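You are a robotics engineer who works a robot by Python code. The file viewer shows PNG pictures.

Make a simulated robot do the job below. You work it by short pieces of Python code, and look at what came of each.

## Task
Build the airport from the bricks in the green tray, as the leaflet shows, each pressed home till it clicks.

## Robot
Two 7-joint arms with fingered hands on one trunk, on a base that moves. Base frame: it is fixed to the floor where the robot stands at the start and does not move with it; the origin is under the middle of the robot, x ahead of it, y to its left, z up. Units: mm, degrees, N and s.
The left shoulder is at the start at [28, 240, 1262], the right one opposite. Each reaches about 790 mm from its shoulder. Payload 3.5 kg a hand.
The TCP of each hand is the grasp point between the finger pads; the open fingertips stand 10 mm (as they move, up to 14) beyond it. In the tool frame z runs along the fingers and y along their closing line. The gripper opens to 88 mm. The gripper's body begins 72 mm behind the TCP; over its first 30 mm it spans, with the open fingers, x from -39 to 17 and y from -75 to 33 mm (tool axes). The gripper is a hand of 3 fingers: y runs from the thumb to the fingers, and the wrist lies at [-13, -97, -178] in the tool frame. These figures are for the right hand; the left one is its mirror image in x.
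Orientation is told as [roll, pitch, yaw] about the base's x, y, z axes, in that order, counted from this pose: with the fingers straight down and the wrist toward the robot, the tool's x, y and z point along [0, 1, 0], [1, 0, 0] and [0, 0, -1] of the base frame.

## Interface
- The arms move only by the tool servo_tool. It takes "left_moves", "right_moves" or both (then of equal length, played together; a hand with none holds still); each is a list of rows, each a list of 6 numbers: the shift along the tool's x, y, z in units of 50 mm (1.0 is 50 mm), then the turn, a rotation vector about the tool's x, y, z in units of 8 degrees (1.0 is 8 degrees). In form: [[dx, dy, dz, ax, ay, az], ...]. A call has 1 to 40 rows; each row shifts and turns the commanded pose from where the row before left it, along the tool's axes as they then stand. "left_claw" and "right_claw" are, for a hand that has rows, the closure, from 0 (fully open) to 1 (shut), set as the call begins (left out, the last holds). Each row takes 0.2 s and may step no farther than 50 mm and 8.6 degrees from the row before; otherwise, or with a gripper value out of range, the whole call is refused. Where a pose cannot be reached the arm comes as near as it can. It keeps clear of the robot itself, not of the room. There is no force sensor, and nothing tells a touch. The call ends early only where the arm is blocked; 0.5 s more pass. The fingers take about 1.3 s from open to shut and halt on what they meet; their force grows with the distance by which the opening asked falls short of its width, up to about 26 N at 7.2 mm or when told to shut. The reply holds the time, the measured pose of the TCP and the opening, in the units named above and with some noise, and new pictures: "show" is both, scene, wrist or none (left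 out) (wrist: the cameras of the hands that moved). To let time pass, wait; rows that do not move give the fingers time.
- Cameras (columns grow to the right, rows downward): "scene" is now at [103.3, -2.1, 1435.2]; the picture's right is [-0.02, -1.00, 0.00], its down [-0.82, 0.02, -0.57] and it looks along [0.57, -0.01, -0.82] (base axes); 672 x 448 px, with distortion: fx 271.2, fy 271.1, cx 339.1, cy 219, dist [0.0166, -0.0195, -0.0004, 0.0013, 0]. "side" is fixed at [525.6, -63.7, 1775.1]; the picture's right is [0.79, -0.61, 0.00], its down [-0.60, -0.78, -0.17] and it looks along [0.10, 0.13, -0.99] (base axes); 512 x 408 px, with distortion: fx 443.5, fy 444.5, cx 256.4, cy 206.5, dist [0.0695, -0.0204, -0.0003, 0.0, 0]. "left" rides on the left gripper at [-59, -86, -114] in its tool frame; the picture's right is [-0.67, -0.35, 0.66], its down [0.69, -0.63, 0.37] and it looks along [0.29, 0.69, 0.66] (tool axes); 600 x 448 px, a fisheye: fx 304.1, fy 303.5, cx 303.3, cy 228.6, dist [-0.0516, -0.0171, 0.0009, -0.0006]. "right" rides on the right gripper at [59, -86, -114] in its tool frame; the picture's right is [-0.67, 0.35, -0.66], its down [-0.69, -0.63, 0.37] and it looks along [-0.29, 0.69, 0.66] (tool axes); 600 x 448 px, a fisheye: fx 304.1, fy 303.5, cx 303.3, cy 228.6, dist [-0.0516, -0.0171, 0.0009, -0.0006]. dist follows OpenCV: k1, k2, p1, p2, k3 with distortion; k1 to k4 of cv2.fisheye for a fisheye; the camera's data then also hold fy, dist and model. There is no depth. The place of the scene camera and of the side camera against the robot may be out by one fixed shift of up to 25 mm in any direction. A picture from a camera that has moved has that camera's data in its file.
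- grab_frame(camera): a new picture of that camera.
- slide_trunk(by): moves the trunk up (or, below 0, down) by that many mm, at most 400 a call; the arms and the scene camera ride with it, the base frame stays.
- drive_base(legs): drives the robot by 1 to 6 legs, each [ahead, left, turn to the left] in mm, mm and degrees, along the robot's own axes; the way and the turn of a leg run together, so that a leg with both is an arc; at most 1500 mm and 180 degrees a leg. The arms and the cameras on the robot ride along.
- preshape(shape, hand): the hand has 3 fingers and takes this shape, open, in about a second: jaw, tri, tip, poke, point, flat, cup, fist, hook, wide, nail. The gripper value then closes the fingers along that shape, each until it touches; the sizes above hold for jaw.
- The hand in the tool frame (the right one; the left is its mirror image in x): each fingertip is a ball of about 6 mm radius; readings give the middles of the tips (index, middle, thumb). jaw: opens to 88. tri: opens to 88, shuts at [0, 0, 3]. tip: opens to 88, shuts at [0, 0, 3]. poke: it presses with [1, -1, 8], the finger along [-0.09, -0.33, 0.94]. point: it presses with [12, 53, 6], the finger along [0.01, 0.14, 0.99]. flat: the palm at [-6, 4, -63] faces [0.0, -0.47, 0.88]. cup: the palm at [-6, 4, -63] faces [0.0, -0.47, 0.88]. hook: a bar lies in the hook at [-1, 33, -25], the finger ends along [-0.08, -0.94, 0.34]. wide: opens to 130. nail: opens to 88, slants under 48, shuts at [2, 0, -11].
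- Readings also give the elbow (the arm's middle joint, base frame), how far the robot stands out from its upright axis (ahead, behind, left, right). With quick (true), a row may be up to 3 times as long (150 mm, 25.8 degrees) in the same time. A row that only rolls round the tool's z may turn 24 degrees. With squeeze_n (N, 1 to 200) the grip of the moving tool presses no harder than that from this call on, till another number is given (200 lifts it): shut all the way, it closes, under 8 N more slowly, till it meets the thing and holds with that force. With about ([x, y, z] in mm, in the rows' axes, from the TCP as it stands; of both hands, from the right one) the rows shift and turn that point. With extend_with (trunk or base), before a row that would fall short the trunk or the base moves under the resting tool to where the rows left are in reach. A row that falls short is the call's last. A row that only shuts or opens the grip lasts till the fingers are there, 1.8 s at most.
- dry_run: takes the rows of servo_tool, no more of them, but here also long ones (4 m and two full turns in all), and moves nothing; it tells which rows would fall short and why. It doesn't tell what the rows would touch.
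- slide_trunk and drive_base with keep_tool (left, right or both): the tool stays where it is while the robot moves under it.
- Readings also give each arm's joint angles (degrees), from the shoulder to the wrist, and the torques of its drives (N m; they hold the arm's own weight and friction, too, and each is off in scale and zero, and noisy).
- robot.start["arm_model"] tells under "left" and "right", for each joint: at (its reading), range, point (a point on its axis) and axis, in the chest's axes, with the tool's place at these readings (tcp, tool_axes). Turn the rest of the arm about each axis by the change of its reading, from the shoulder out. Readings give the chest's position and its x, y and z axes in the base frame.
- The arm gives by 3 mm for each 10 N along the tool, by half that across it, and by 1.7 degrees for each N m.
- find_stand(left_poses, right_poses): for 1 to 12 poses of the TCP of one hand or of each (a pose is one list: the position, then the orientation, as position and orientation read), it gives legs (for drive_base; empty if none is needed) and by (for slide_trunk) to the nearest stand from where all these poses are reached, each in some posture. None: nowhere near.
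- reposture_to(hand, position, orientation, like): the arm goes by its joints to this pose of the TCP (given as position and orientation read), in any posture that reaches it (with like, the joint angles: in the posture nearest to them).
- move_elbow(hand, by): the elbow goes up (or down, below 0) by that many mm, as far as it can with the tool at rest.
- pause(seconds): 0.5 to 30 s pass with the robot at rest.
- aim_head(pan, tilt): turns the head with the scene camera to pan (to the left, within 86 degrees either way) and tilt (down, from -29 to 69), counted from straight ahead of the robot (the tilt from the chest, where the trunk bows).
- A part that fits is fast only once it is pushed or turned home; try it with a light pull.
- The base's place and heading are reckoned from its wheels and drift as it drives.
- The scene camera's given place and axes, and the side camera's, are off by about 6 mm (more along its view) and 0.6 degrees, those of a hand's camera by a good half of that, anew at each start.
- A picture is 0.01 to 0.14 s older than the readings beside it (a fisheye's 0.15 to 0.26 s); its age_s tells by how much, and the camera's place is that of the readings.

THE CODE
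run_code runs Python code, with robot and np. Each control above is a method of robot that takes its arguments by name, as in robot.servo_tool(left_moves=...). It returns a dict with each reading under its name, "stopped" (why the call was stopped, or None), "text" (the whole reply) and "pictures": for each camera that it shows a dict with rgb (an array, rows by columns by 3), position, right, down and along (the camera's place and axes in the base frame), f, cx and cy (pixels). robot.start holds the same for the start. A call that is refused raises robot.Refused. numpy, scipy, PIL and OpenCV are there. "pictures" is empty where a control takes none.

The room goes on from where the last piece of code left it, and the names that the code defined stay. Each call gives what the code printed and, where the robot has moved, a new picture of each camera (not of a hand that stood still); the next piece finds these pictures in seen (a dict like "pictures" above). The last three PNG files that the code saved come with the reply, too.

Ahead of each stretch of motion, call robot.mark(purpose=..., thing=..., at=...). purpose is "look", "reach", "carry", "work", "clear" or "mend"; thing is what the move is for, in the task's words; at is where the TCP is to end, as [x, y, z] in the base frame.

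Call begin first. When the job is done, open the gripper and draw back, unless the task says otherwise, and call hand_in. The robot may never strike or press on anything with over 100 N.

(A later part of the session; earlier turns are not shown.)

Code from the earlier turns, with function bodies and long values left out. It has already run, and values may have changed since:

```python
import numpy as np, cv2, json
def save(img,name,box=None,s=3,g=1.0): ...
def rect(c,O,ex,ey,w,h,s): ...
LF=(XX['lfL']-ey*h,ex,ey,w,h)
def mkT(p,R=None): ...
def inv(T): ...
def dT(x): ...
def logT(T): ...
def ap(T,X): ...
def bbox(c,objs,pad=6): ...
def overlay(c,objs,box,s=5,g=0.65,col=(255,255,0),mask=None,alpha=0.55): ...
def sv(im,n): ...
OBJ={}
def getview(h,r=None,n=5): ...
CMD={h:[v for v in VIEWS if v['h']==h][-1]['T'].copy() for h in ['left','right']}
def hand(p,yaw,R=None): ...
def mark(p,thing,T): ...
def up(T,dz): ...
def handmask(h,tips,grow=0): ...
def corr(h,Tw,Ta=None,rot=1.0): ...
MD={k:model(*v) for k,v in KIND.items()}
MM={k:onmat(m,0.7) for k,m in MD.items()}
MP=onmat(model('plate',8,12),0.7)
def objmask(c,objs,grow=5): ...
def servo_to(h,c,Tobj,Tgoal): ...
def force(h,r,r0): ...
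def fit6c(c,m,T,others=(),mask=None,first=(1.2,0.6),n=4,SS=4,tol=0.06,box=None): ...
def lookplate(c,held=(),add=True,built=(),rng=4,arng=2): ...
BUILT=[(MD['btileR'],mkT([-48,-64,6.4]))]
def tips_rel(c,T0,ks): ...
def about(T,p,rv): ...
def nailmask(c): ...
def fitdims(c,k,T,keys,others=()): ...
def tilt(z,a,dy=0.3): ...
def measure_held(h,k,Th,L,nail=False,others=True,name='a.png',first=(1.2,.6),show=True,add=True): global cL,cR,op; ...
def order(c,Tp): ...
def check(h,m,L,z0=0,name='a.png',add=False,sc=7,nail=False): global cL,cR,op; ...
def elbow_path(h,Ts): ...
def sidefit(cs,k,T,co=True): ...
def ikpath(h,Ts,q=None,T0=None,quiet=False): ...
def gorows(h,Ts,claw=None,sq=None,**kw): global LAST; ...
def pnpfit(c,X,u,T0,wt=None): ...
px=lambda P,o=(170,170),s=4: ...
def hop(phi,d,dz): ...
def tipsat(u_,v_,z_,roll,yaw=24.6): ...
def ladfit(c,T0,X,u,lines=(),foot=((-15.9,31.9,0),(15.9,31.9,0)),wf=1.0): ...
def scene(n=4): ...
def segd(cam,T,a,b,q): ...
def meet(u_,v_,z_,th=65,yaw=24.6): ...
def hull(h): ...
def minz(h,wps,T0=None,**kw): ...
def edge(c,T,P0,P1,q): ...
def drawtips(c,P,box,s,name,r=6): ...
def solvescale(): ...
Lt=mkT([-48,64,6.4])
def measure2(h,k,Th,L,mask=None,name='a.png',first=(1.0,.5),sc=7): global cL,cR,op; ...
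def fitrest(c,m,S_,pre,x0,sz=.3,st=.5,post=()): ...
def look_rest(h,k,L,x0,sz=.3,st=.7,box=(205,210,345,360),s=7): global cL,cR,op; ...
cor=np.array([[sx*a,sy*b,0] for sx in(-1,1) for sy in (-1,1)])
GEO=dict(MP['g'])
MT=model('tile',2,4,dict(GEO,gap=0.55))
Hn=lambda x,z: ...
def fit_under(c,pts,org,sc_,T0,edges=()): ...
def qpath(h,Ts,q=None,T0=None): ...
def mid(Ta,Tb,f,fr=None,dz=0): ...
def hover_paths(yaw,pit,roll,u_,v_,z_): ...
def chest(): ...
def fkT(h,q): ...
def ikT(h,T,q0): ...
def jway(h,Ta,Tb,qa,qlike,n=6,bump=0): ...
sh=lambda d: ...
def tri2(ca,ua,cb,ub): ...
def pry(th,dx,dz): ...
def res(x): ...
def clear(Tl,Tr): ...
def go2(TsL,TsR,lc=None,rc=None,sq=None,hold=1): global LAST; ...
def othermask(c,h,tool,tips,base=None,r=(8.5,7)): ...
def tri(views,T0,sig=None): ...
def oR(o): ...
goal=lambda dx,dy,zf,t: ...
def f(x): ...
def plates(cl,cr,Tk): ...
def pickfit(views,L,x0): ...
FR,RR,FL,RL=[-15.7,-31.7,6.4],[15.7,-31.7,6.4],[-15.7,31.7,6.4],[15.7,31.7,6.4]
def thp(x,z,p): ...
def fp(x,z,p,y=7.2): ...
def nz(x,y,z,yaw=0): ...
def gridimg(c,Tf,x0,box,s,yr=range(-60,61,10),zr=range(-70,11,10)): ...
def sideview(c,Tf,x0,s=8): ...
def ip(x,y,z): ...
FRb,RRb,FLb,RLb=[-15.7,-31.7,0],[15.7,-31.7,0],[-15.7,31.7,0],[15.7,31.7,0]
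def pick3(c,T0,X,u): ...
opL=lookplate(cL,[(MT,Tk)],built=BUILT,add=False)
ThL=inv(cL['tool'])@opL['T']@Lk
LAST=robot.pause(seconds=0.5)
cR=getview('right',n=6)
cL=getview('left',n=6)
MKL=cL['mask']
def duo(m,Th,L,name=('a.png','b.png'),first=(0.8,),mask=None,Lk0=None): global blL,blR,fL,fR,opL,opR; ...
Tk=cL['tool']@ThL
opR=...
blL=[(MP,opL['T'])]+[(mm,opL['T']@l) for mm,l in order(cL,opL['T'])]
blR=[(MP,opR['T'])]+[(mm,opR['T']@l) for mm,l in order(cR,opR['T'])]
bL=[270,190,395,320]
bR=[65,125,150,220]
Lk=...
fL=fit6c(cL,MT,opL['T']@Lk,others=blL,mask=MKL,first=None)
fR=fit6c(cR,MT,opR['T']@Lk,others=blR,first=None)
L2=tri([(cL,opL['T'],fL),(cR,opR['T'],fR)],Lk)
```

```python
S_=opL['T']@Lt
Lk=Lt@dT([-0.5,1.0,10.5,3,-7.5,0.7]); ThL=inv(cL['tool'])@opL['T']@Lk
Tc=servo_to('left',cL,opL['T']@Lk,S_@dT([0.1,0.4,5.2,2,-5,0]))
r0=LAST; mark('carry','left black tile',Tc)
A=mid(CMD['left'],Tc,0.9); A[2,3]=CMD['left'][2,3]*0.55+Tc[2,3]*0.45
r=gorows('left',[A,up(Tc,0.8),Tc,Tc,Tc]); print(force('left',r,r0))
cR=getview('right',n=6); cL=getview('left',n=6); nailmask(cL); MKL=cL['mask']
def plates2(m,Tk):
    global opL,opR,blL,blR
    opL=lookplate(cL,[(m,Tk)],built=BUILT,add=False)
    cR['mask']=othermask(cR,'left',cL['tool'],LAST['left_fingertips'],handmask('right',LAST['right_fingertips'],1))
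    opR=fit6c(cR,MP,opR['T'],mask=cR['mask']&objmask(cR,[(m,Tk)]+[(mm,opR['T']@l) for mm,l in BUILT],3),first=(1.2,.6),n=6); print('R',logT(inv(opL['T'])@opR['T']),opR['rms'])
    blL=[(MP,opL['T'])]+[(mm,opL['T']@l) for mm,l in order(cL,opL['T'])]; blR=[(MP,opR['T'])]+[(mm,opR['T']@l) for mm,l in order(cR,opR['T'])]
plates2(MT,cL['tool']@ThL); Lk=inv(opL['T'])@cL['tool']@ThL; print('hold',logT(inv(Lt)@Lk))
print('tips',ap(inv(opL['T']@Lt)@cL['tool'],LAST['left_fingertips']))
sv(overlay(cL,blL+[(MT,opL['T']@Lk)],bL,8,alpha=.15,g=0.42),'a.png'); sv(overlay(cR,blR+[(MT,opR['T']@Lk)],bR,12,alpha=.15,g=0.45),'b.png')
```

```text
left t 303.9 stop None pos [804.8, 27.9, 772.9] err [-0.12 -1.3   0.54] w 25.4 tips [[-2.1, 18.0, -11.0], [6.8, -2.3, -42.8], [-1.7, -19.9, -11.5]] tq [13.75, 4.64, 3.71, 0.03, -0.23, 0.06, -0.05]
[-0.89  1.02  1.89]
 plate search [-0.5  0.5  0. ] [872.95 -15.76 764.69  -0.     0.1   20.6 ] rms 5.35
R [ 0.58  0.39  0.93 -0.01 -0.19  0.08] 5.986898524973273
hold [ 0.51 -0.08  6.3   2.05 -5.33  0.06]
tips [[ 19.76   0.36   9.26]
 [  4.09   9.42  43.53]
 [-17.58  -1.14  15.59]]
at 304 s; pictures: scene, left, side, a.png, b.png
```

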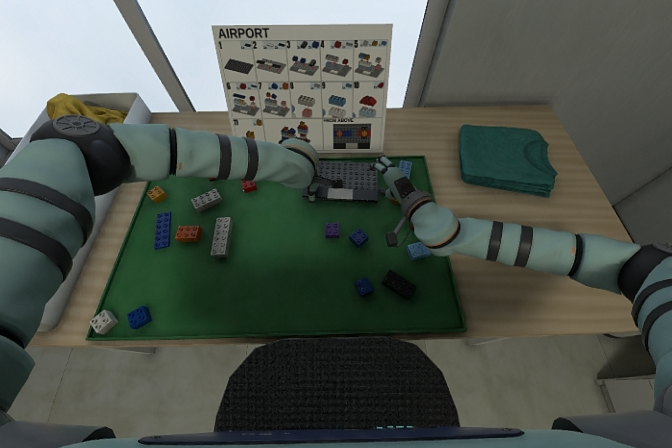

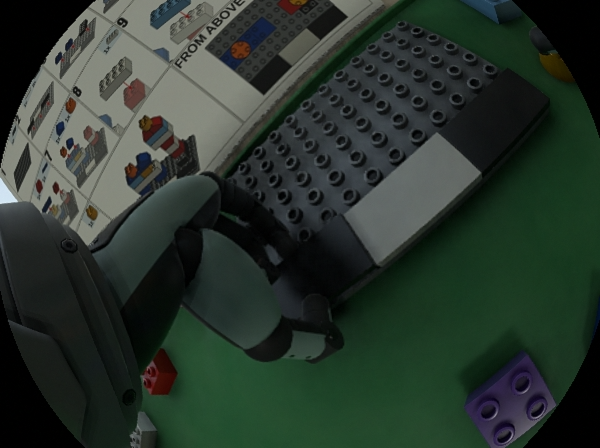

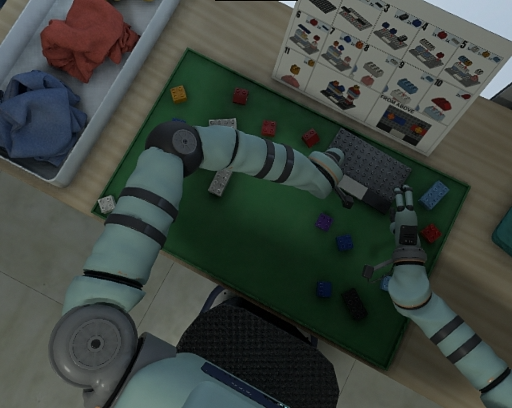

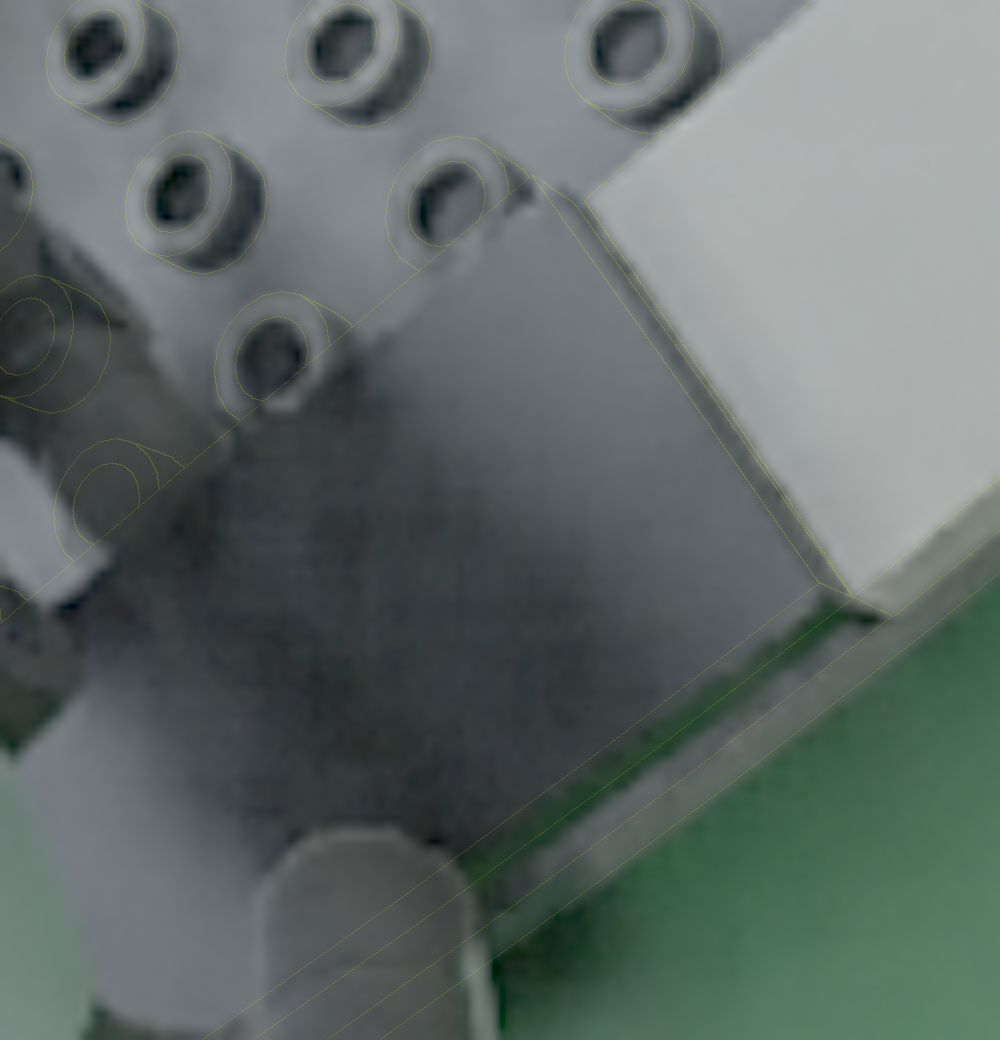

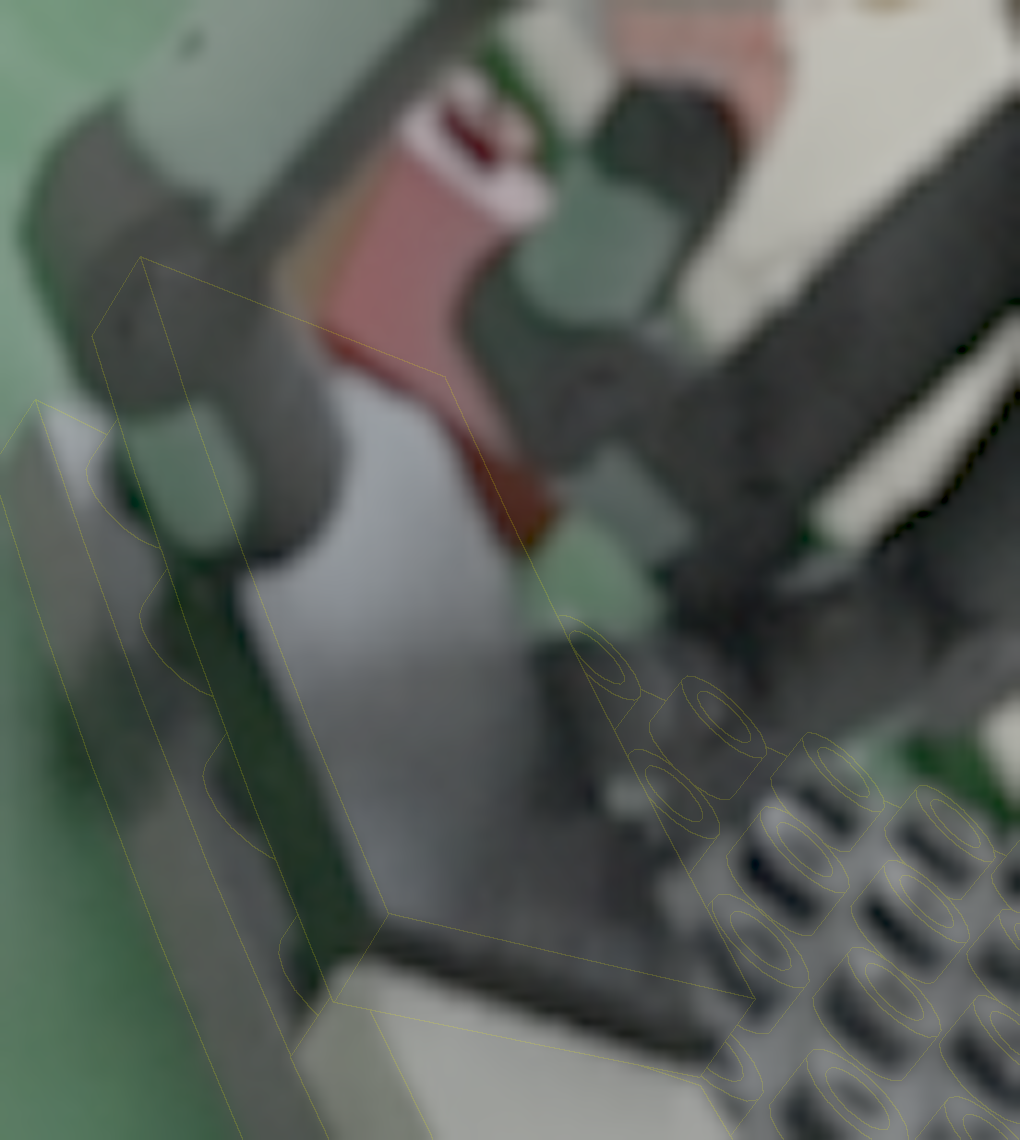

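```python
Lk=Lt@mkT([0,0,3.2])
def stack(c,Tp,m,L):
    allb=sorted([(mm,l) for mm,l in BUILT]+[(m,L)],key=lambda b:-np.linalg.norm(ap(Tp,b[1][:3,3])-c['position']))
    return [(MP,Tp)]+[(mm,Tp@l) for mm,l in allb]
sv(overlay(cL,stack(cL,opL['T'],MT,Lk),bL,8,alpha=.2,g=0.42),'a.png'); sv(overlay(cR,stack(cR,opR['T'],MT,Lk),bR,12,alpha=.2,g=0.45),'b.png')
```

```text
at 304 s; pictures: a.png, b.png
```

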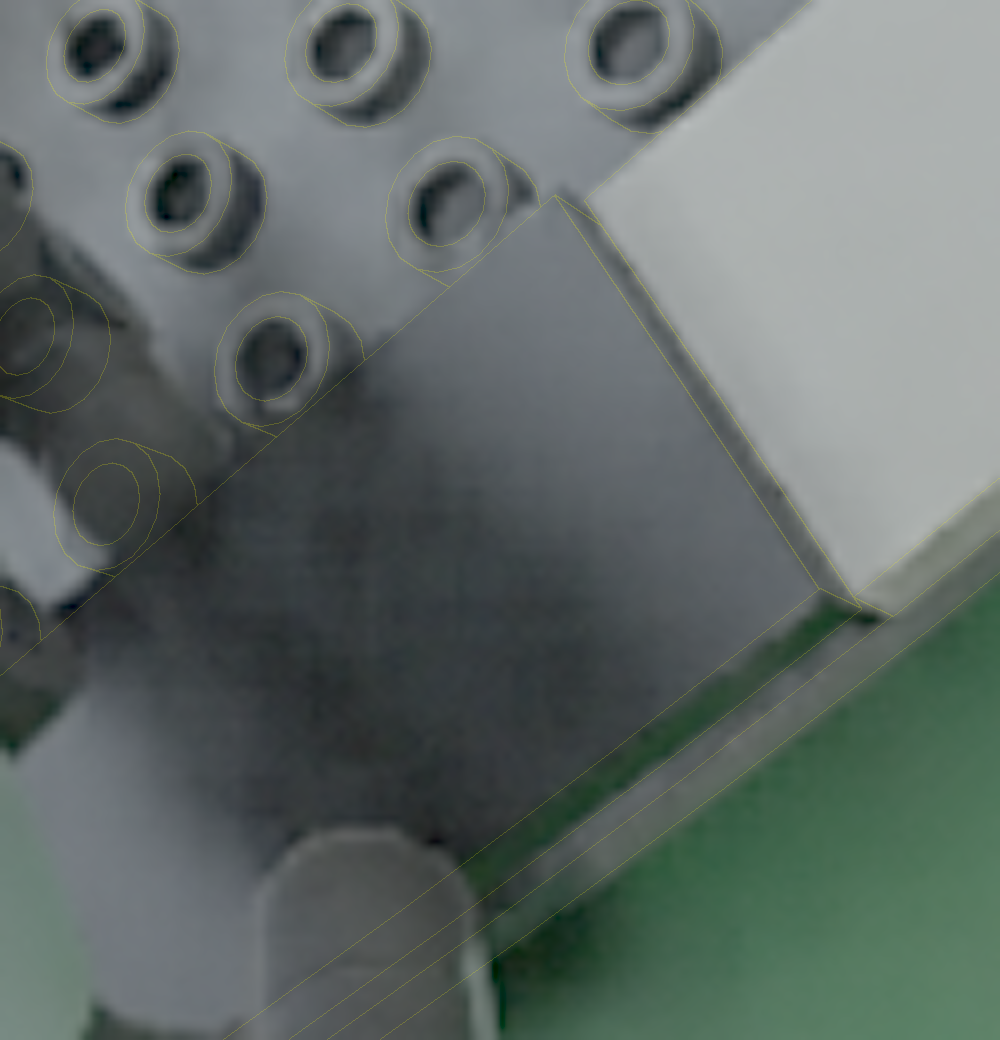

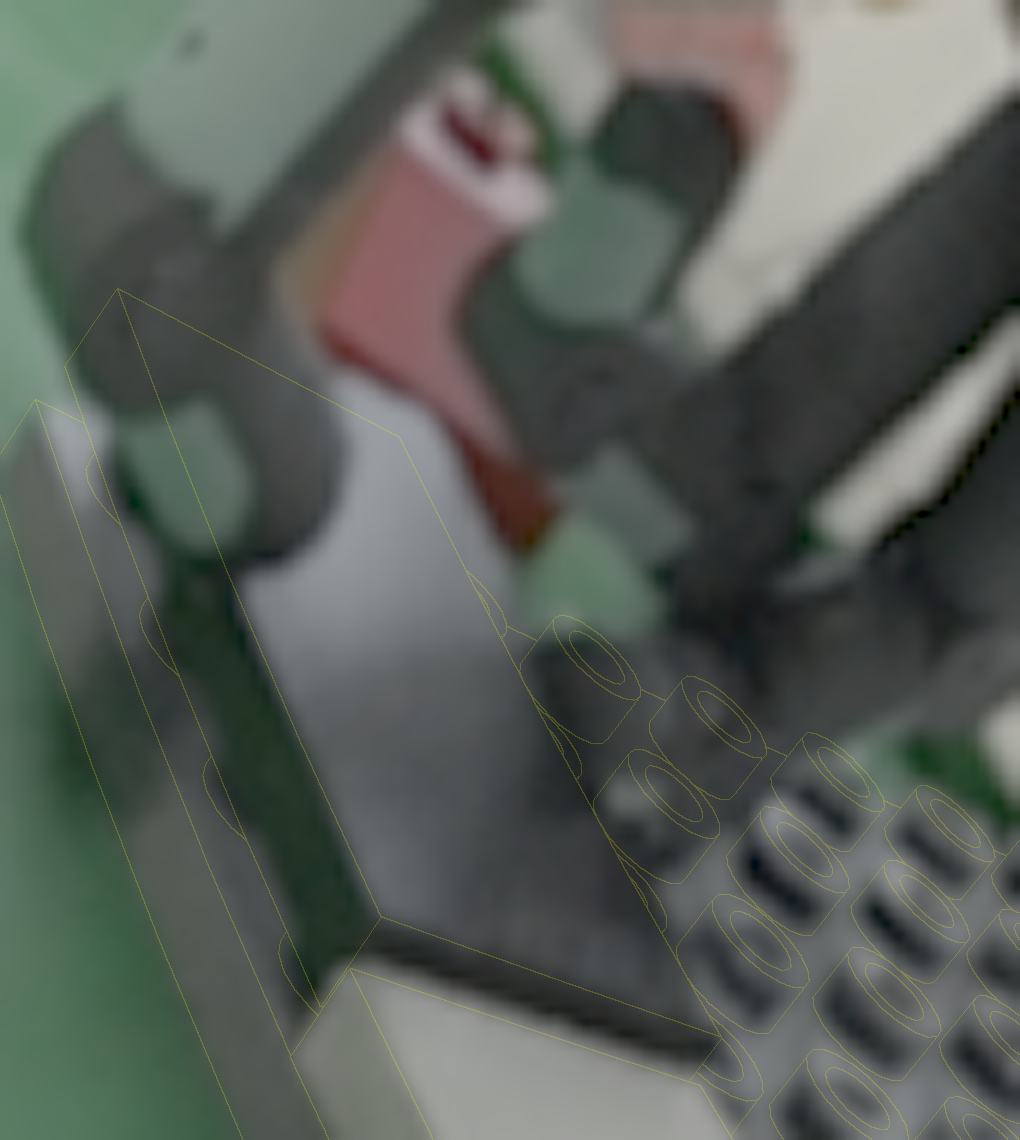

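```python
S_=opL['T']@Lt
Tup=corr('left',S_@hand([0,0,38],0),Ta=cL['tool'])
mark('clear','left black tile',Tup)
T0=CMD['left'].copy()
r=gorows('left',[T0,T0,up(T0,2),up(T0,10),mid(T0,Tup,0.7),Tup],claw=0.55)
LAST=robot.preshape(shape='jaw',hand='left')
cR=getview('right',n=6); cL=getview('left',n=6); cL['mask']=handmask('left',LAST['left_fingertips'],2); MKL=cL['mask']
Lk=Lt@mkT([0,0,3.2])
plates2(MT,S_@mkT([0,0,3.2]))
sv(overlay(cL,stack(cL,opL['T'],MT,Lk),bbox(cL,[(MT,S_)],20),8,alpha=.2,g=0.42),'a.png'); sv(overlay(cR,stack(cR,opR['T'],MT,Lk),[55,135,150,220],11,alpha=.2,g=0.45),'b.png')
```

```text
left t 306.2 stop None pos [804.2, 27.2, 810.8] err [-0.99 -0.88  1.55] w 40.2 tips [[-1.2, 24.4, -11.5], [7.1, -2.9, -40.2], [0.1, -25.9, -11.8]] tq [13.74, 5.04, 3.96, 0.29, -0.27, 0.05, -0.06]
 plate search [0.  1.  0.5] [871.63 -15.24 766.33   0.06   0.    21.23] rms 5.42
R [-0.32  0.45 -0.56 -0.06 -0.04  0.15] 5.945479804618714
at 307 s; pictures: scene, left, side, a.png, b.png
```

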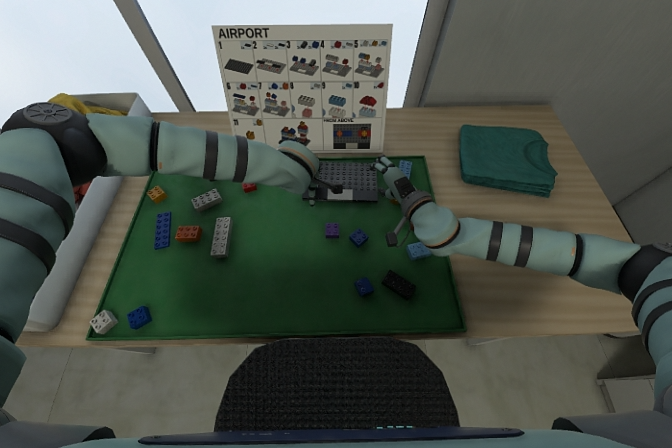

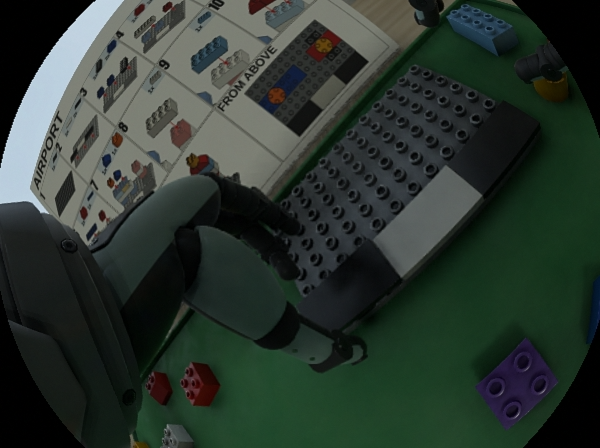

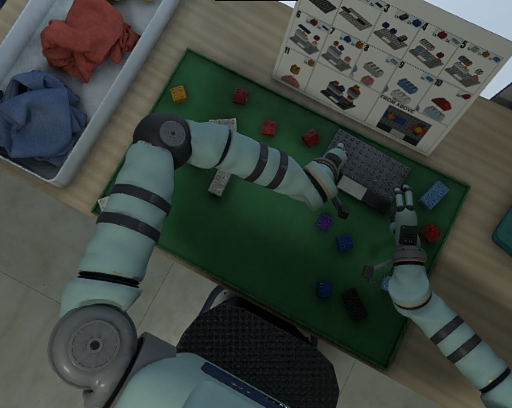

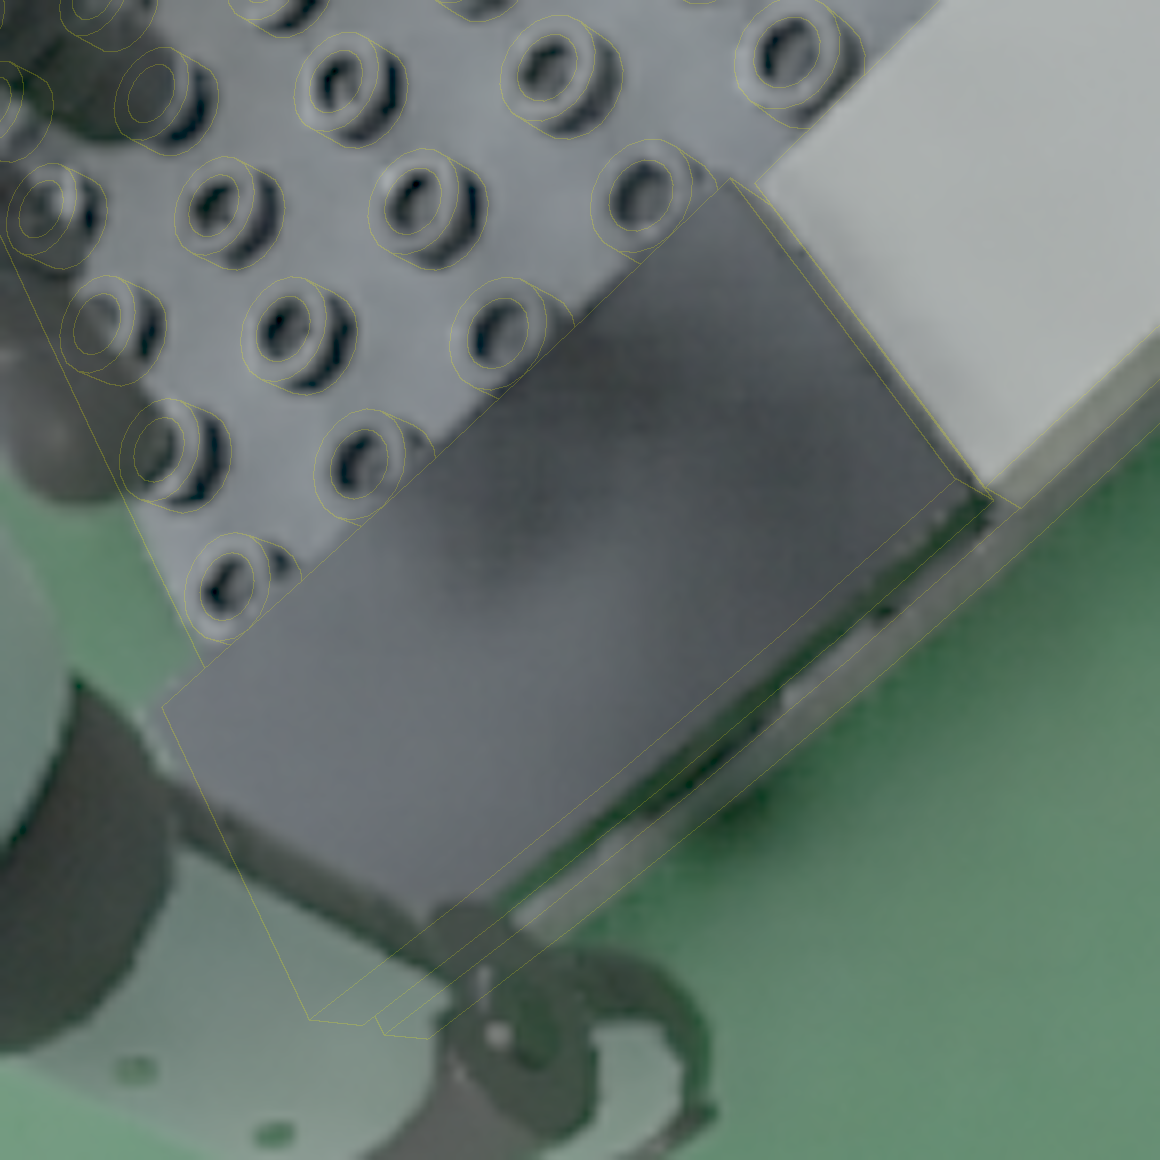

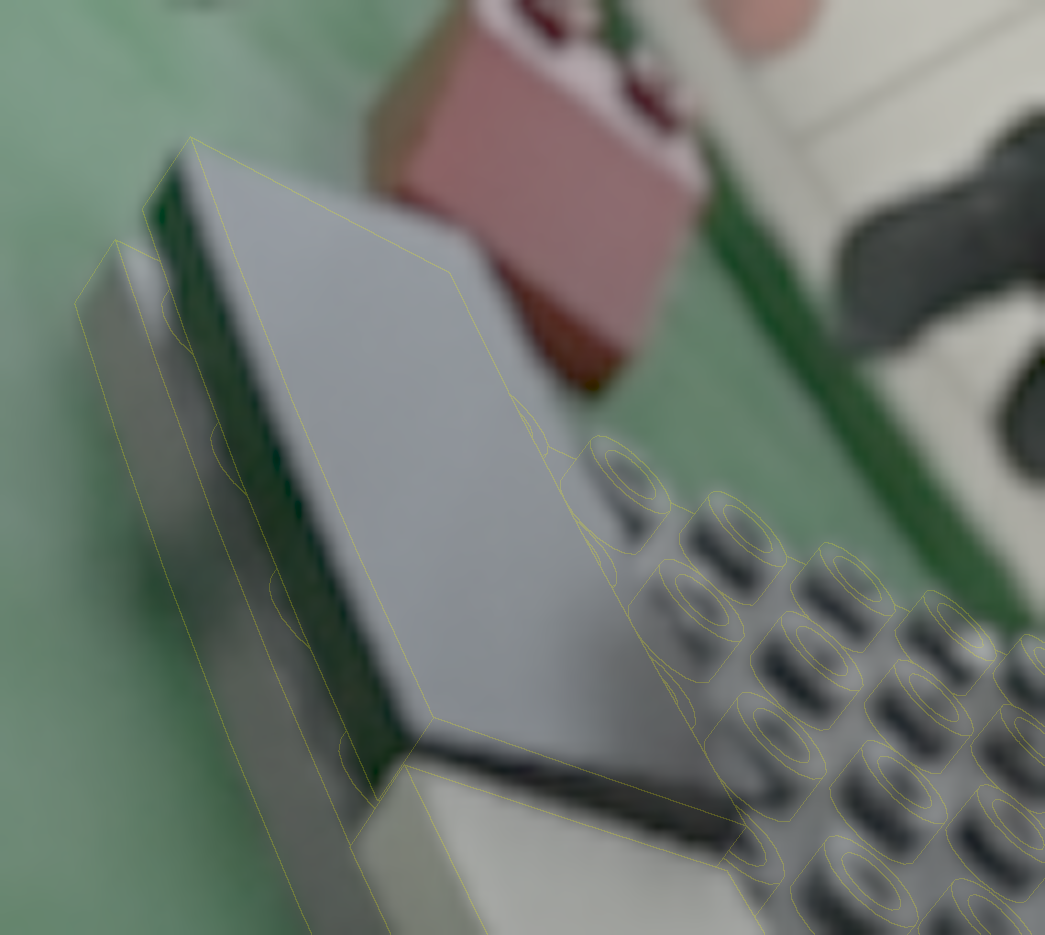

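```python
b_=bbox(cL,[(MT,S_)],20)
Lk=pickfit([(cL,opL['T'],[RR,FR,RL],px([[722,172],[968,490],[143,705]],b_[:2],8)),(cR,opR['T'],[FR,FL,RL,RR],px([[410,738],[182,143],[468,228],[752,810]],[55,135],11))],Lt,[0,0,3,1,-3,0])
print(ap(inv(Lt)@Lk,cor))
fL=fit6c(cL,MT,opL['T']@Lk,others=blL,mask=MKL&objmask(cL,[(mm,opL['T']@l) for mm,l in BUILT],0),first=None); fR=fit6c(cR,MT,opR['T']@Lk,others=blR,first=None,mask=cR['mask']&objmask(cR,[(mm,opR['T']@l) for mm,l in BUILT],1))
print(logT(inv(opL['T']@Lt)@fL['T']),fL['sd'],fL['rms'],logT(inv(opR['T']@Lt)@fR['T']),fR['sd'],fR['rms'])
L2=tri([(cL,opL['T'],fL),(cR,opR['T'],fR)],Lk); print(logT(inv(Lt)@L2)); print(ap(inv(Lt)@L2,cor))
sv(overlay(cL,stack(cL,opL['T'],MT,L2),b_,8,alpha=.2,g=0.42),'a.png'); sv(overlay(cR,stack(cR,opR['T'],MT,L2),[55,135,150,220],11,alpha=.2,g=0.45),'b.png')
```

```text
[ 0.29  0.34  3.71  1.16 -6.15 -0.  ] [ 0.   0.1  0.4  0.1 -0.8  0.2  0.1  0.2 -0.2 -0.5 -0.1  1.1  0.5 -0.1]
[[-15.48 -31.54   1.36]
 [-15.55  32.25   2.65]
 [ 16.14 -31.57   4.77]
 [ 16.07  32.21   6.06]]
[ 0.48  0.26  3.48 -0.57 -9.78 -0.52] [0.09 0.07 0.47 0.43 0.55 0.17] 2.41875037557445 [ 0.59  0.23  4.05  0.49 -8.98  0.14] [0.1  0.05 1.4  0.3  0.33 0.24] 4.612112396508002
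res [-0.5  0.2 -0.2  0.1  0.8  0.2  0.7 -0.2 -0.1  0.1 -0.3 -0.4] sd [0.32 0.34 0.4  0.8  0.73 0.58]
[ 0.13 -0.04  4.18  0.14 -9.16 -0.05]
[[-15.59 -31.93   1.57]
 [-15.55  31.87   1.73]
 [ 15.81 -31.96   6.63]
 [ 15.85  31.84   6.8 ]]
at 307 s; pictures: a.png, b.png
```

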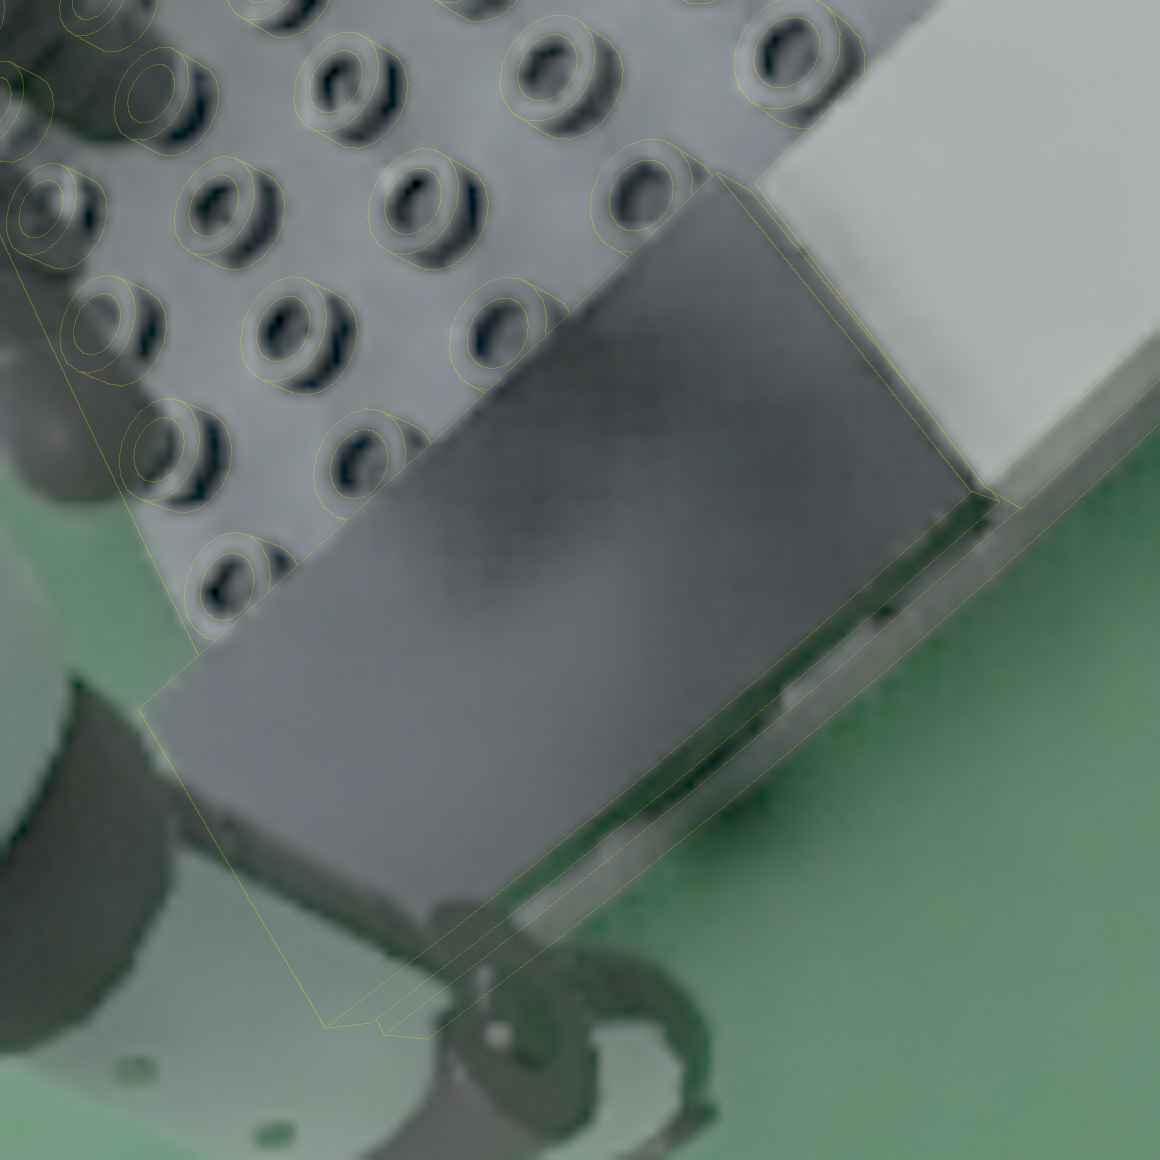

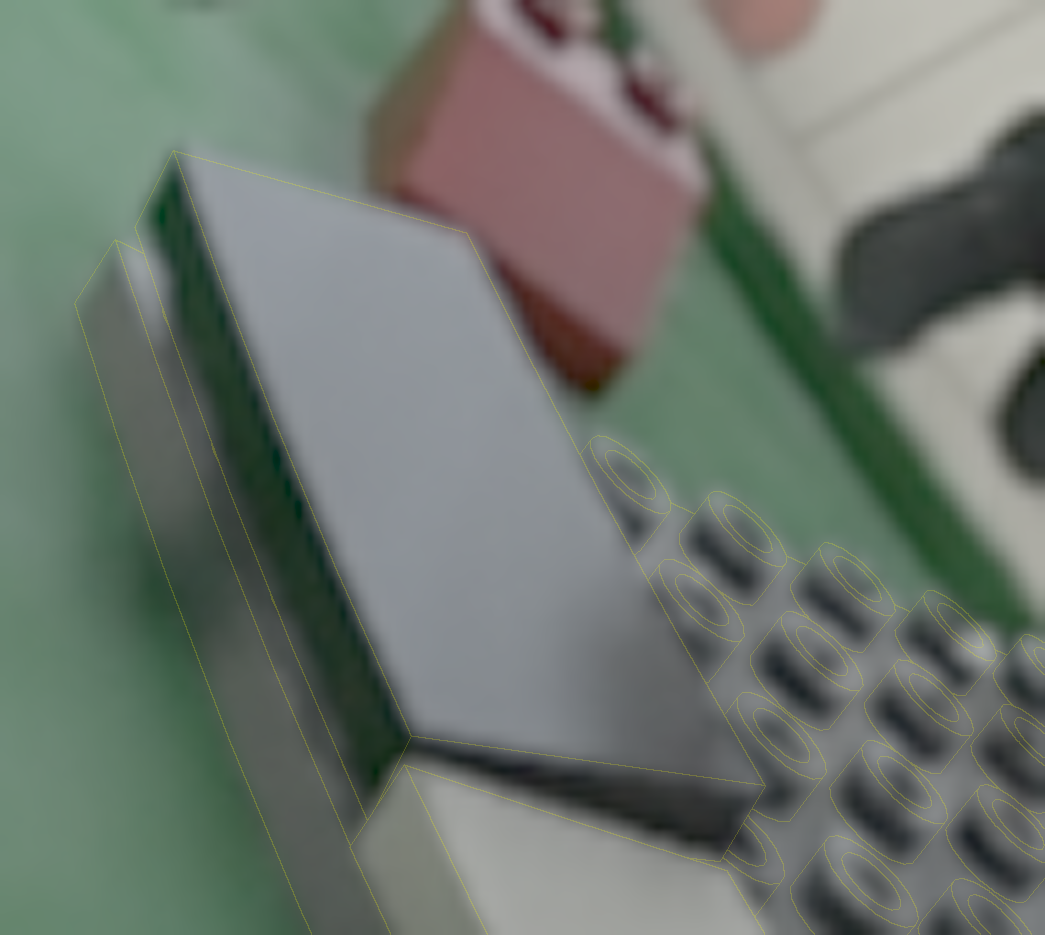

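```python
S_=opL['T']@Lt
P=lambda z,x=1.0,y=-1.2: corr('left',S_@hand([x,y,z],0),Ta=cL['tool'])
mark('work','left black tile',P(0.9))
r0=LAST
r=gorows('left',[P(37),P(35),P(32),P(29),P(26),P(23),P(20),P(16),P(11),P(6),P(2),P(0.5),P(0.5)],claw=0.92,sq=200); print(force('left',r,r0))
cR=getview('right',n=4)
save(cR['rgb'],'b.png',[55,135,150,220],11,0.45)
```

```text
left t 309.9 stop None pos [804.7, 24.5, 785.6] err [-1.11 -3.08 13.07] w 7.5 tips [[-5.1, 9.1, 3.8], [8.3, 8.6, 1.7], [1.6, -8.6, 2.1]] tq [0.42, 1.19, -3.08, 1.18, 1.86, 0.96, -0.17]
[ 0.04  2.6  26.68]
at 310 s; pictures: scene, left, side, b.png
```

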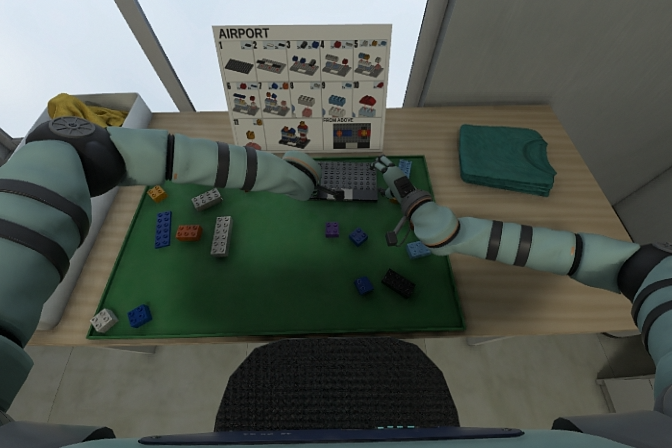

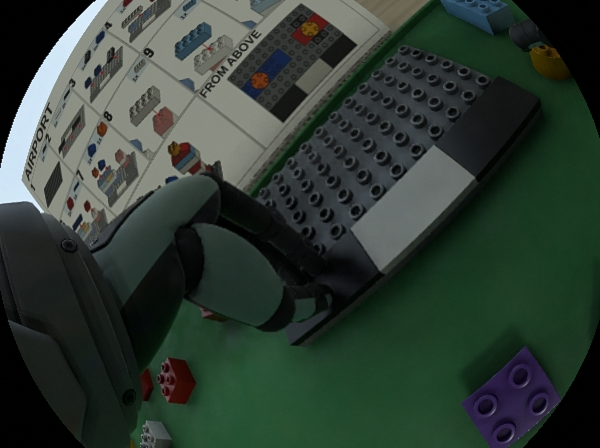

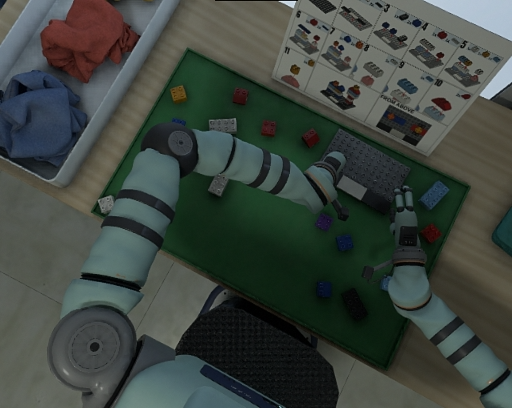

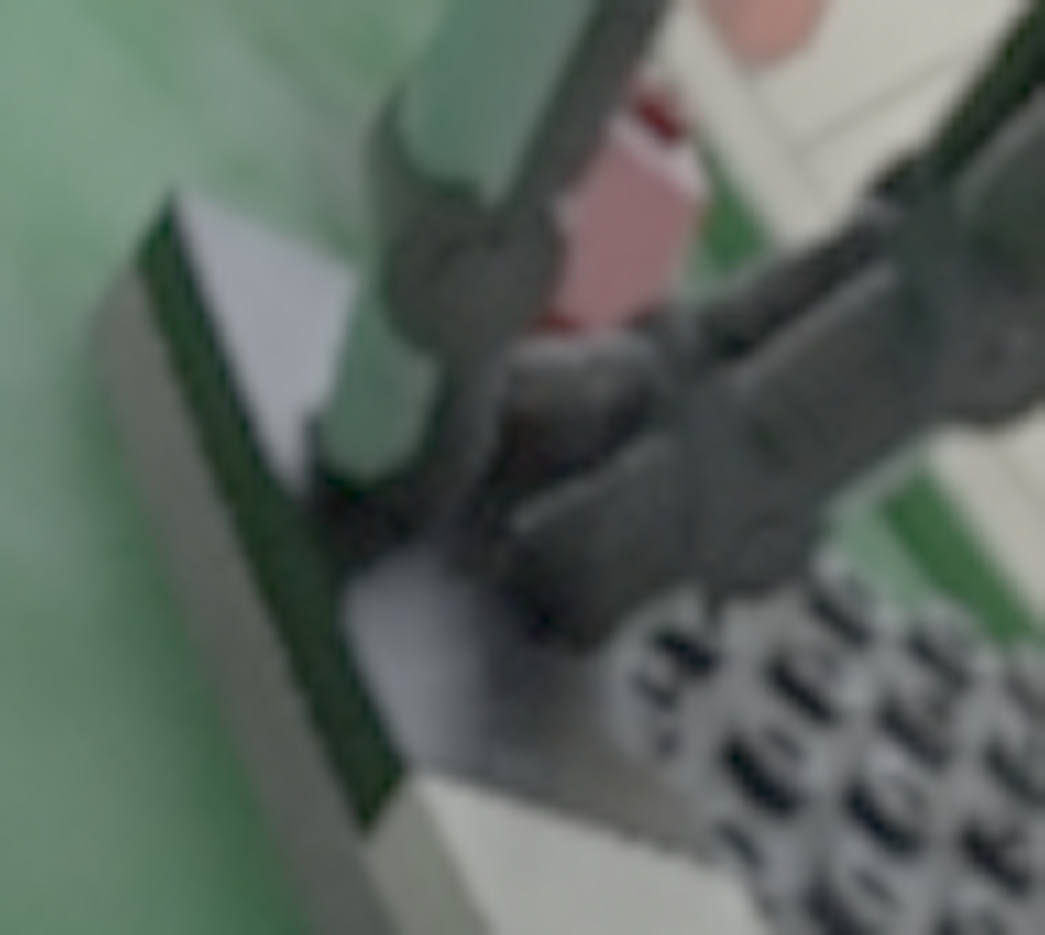

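```python
BUILT.append((MT,Lt))
print({k:(v['nx'],v['ny'],v['kind']) for k,v in MD.items()}); print({k:np.round(v,1) for k,v in OBJ.items() if '_old' not in k}); print(GEO); print(LF)
print(MM.keys())
```

```text
{'yel22': (2, 2, 'brick'), 'slopeA': (2, 2, 'slope'), 'blueplate': (2, 6, 'plate'), 'w24': (2, 4, 'brick'), 'redA': (2, 2, 'brick'), 'slopeB': (2, 2, 'slope'), 'or23': (2, 3, 'brick'), 'wtile': (2, 4, 'tile'), 'w26': (2, 6, 'brick'), 'btileL': (2, 4, 'tile'), 'w22': (2, 2, 'brick'), 'blueL': (2, 2, 'brick'), 'purple': (2, 2, 'brick'), 'blueR': (2, 2, 'brick'), 'btileR': (2, 4, 'tile'), 'bslope': (2, 2, 'slope'), 'black24': (4, 2, 'brick'), 'lb23': (2, 3, 'brick'), 'redB': (2, 2, 'brick'), 'lb24': (2, 4, 'brick'), 'yround': (2, 2, 'round'), 'oround': (2, 2, 'round')}
{'plate': array([872.2, -16. ,  20.8]), 'purple': array([724.5, -57.3,  24.6]), 'blueR': array([ 732.2, -121.4,   65. ]), 'btileR': array([ 797.1, -182.2,  101.4]), 'lb23': array([ 758.2, -258.7,   38.3]), 'redB': array([ 900.2, -222.8,    0.7]), 'yround': array([ 876.8, -166.3,  -13.1]), 'oround': array([ 821.3, -236. ,   -4.5]), 'slopeB': array([825.5, 118. ,   1. ]), 'redA': array([760.5, 197.7,  43. ]), 'wtile': array([699.4, 168.6,  15.3]), 'w26': array([606.3, 171.8, -62.4]), 'bslope': array([ 628.8, -172.8,   48.6]), 'black24': array([ 663.5, -239.5,   78.7]), 'w24': array([676.6, 267.7,  56.2]), 'btileL': array([421.9, 262.8,  43. ]), 'blueL': array([390. , 218. , -32.4]), 'w22': array([353.6, 278.7, -17.1]), 'blueplate': array([567.4, 317.8, -52. ]), 'yel22': array([639.8, 395.7, -20.6]), 'or23': array([582.6, 248.6,  25. ])}
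{'p': 16.0, 'gap': 0.15, 'sr': 4.65, 'sh': 4.3, 'hr': 2.9, 'hb': 19.2, 'hp': 6.4, 'lip': 3.4}
(array([ 973.  ,  354.26, 1027.78]), array([ 0.41, -0.91,  0.01]), array([-0.44, -0.2 , -0.88]), np.float64(410.8666393205006), np.float64(295.10009717423105))
dict_keys(['yel22', 'slopeA', 'blueplate', 'w24', 'redA', 'slopeB', 'or23', 'wtile', 'w26', 'btileL', 'w22', 'blueL', 'purple', 'blueR', 'btileR', 'bslope', 'black24', 'lb23', 'redB', 'lb24', 'yround', 'oround'])
at 310 s; pictures: none, as the robot has not moved
```

```python
cR=getview('right',n=10); cL=getview('left',n=10)
im=rect(cR,*LF,3.4); save(im,'a.png',None,1,0.8)
im=rect(cL,*LF,3.4); save(im,'b.png',None,1,0.8)
save(cR['rgb'],'c.png',None,2,0.7)
```

```text
at 310 s; pictures: a.png, b.png, c.png
```

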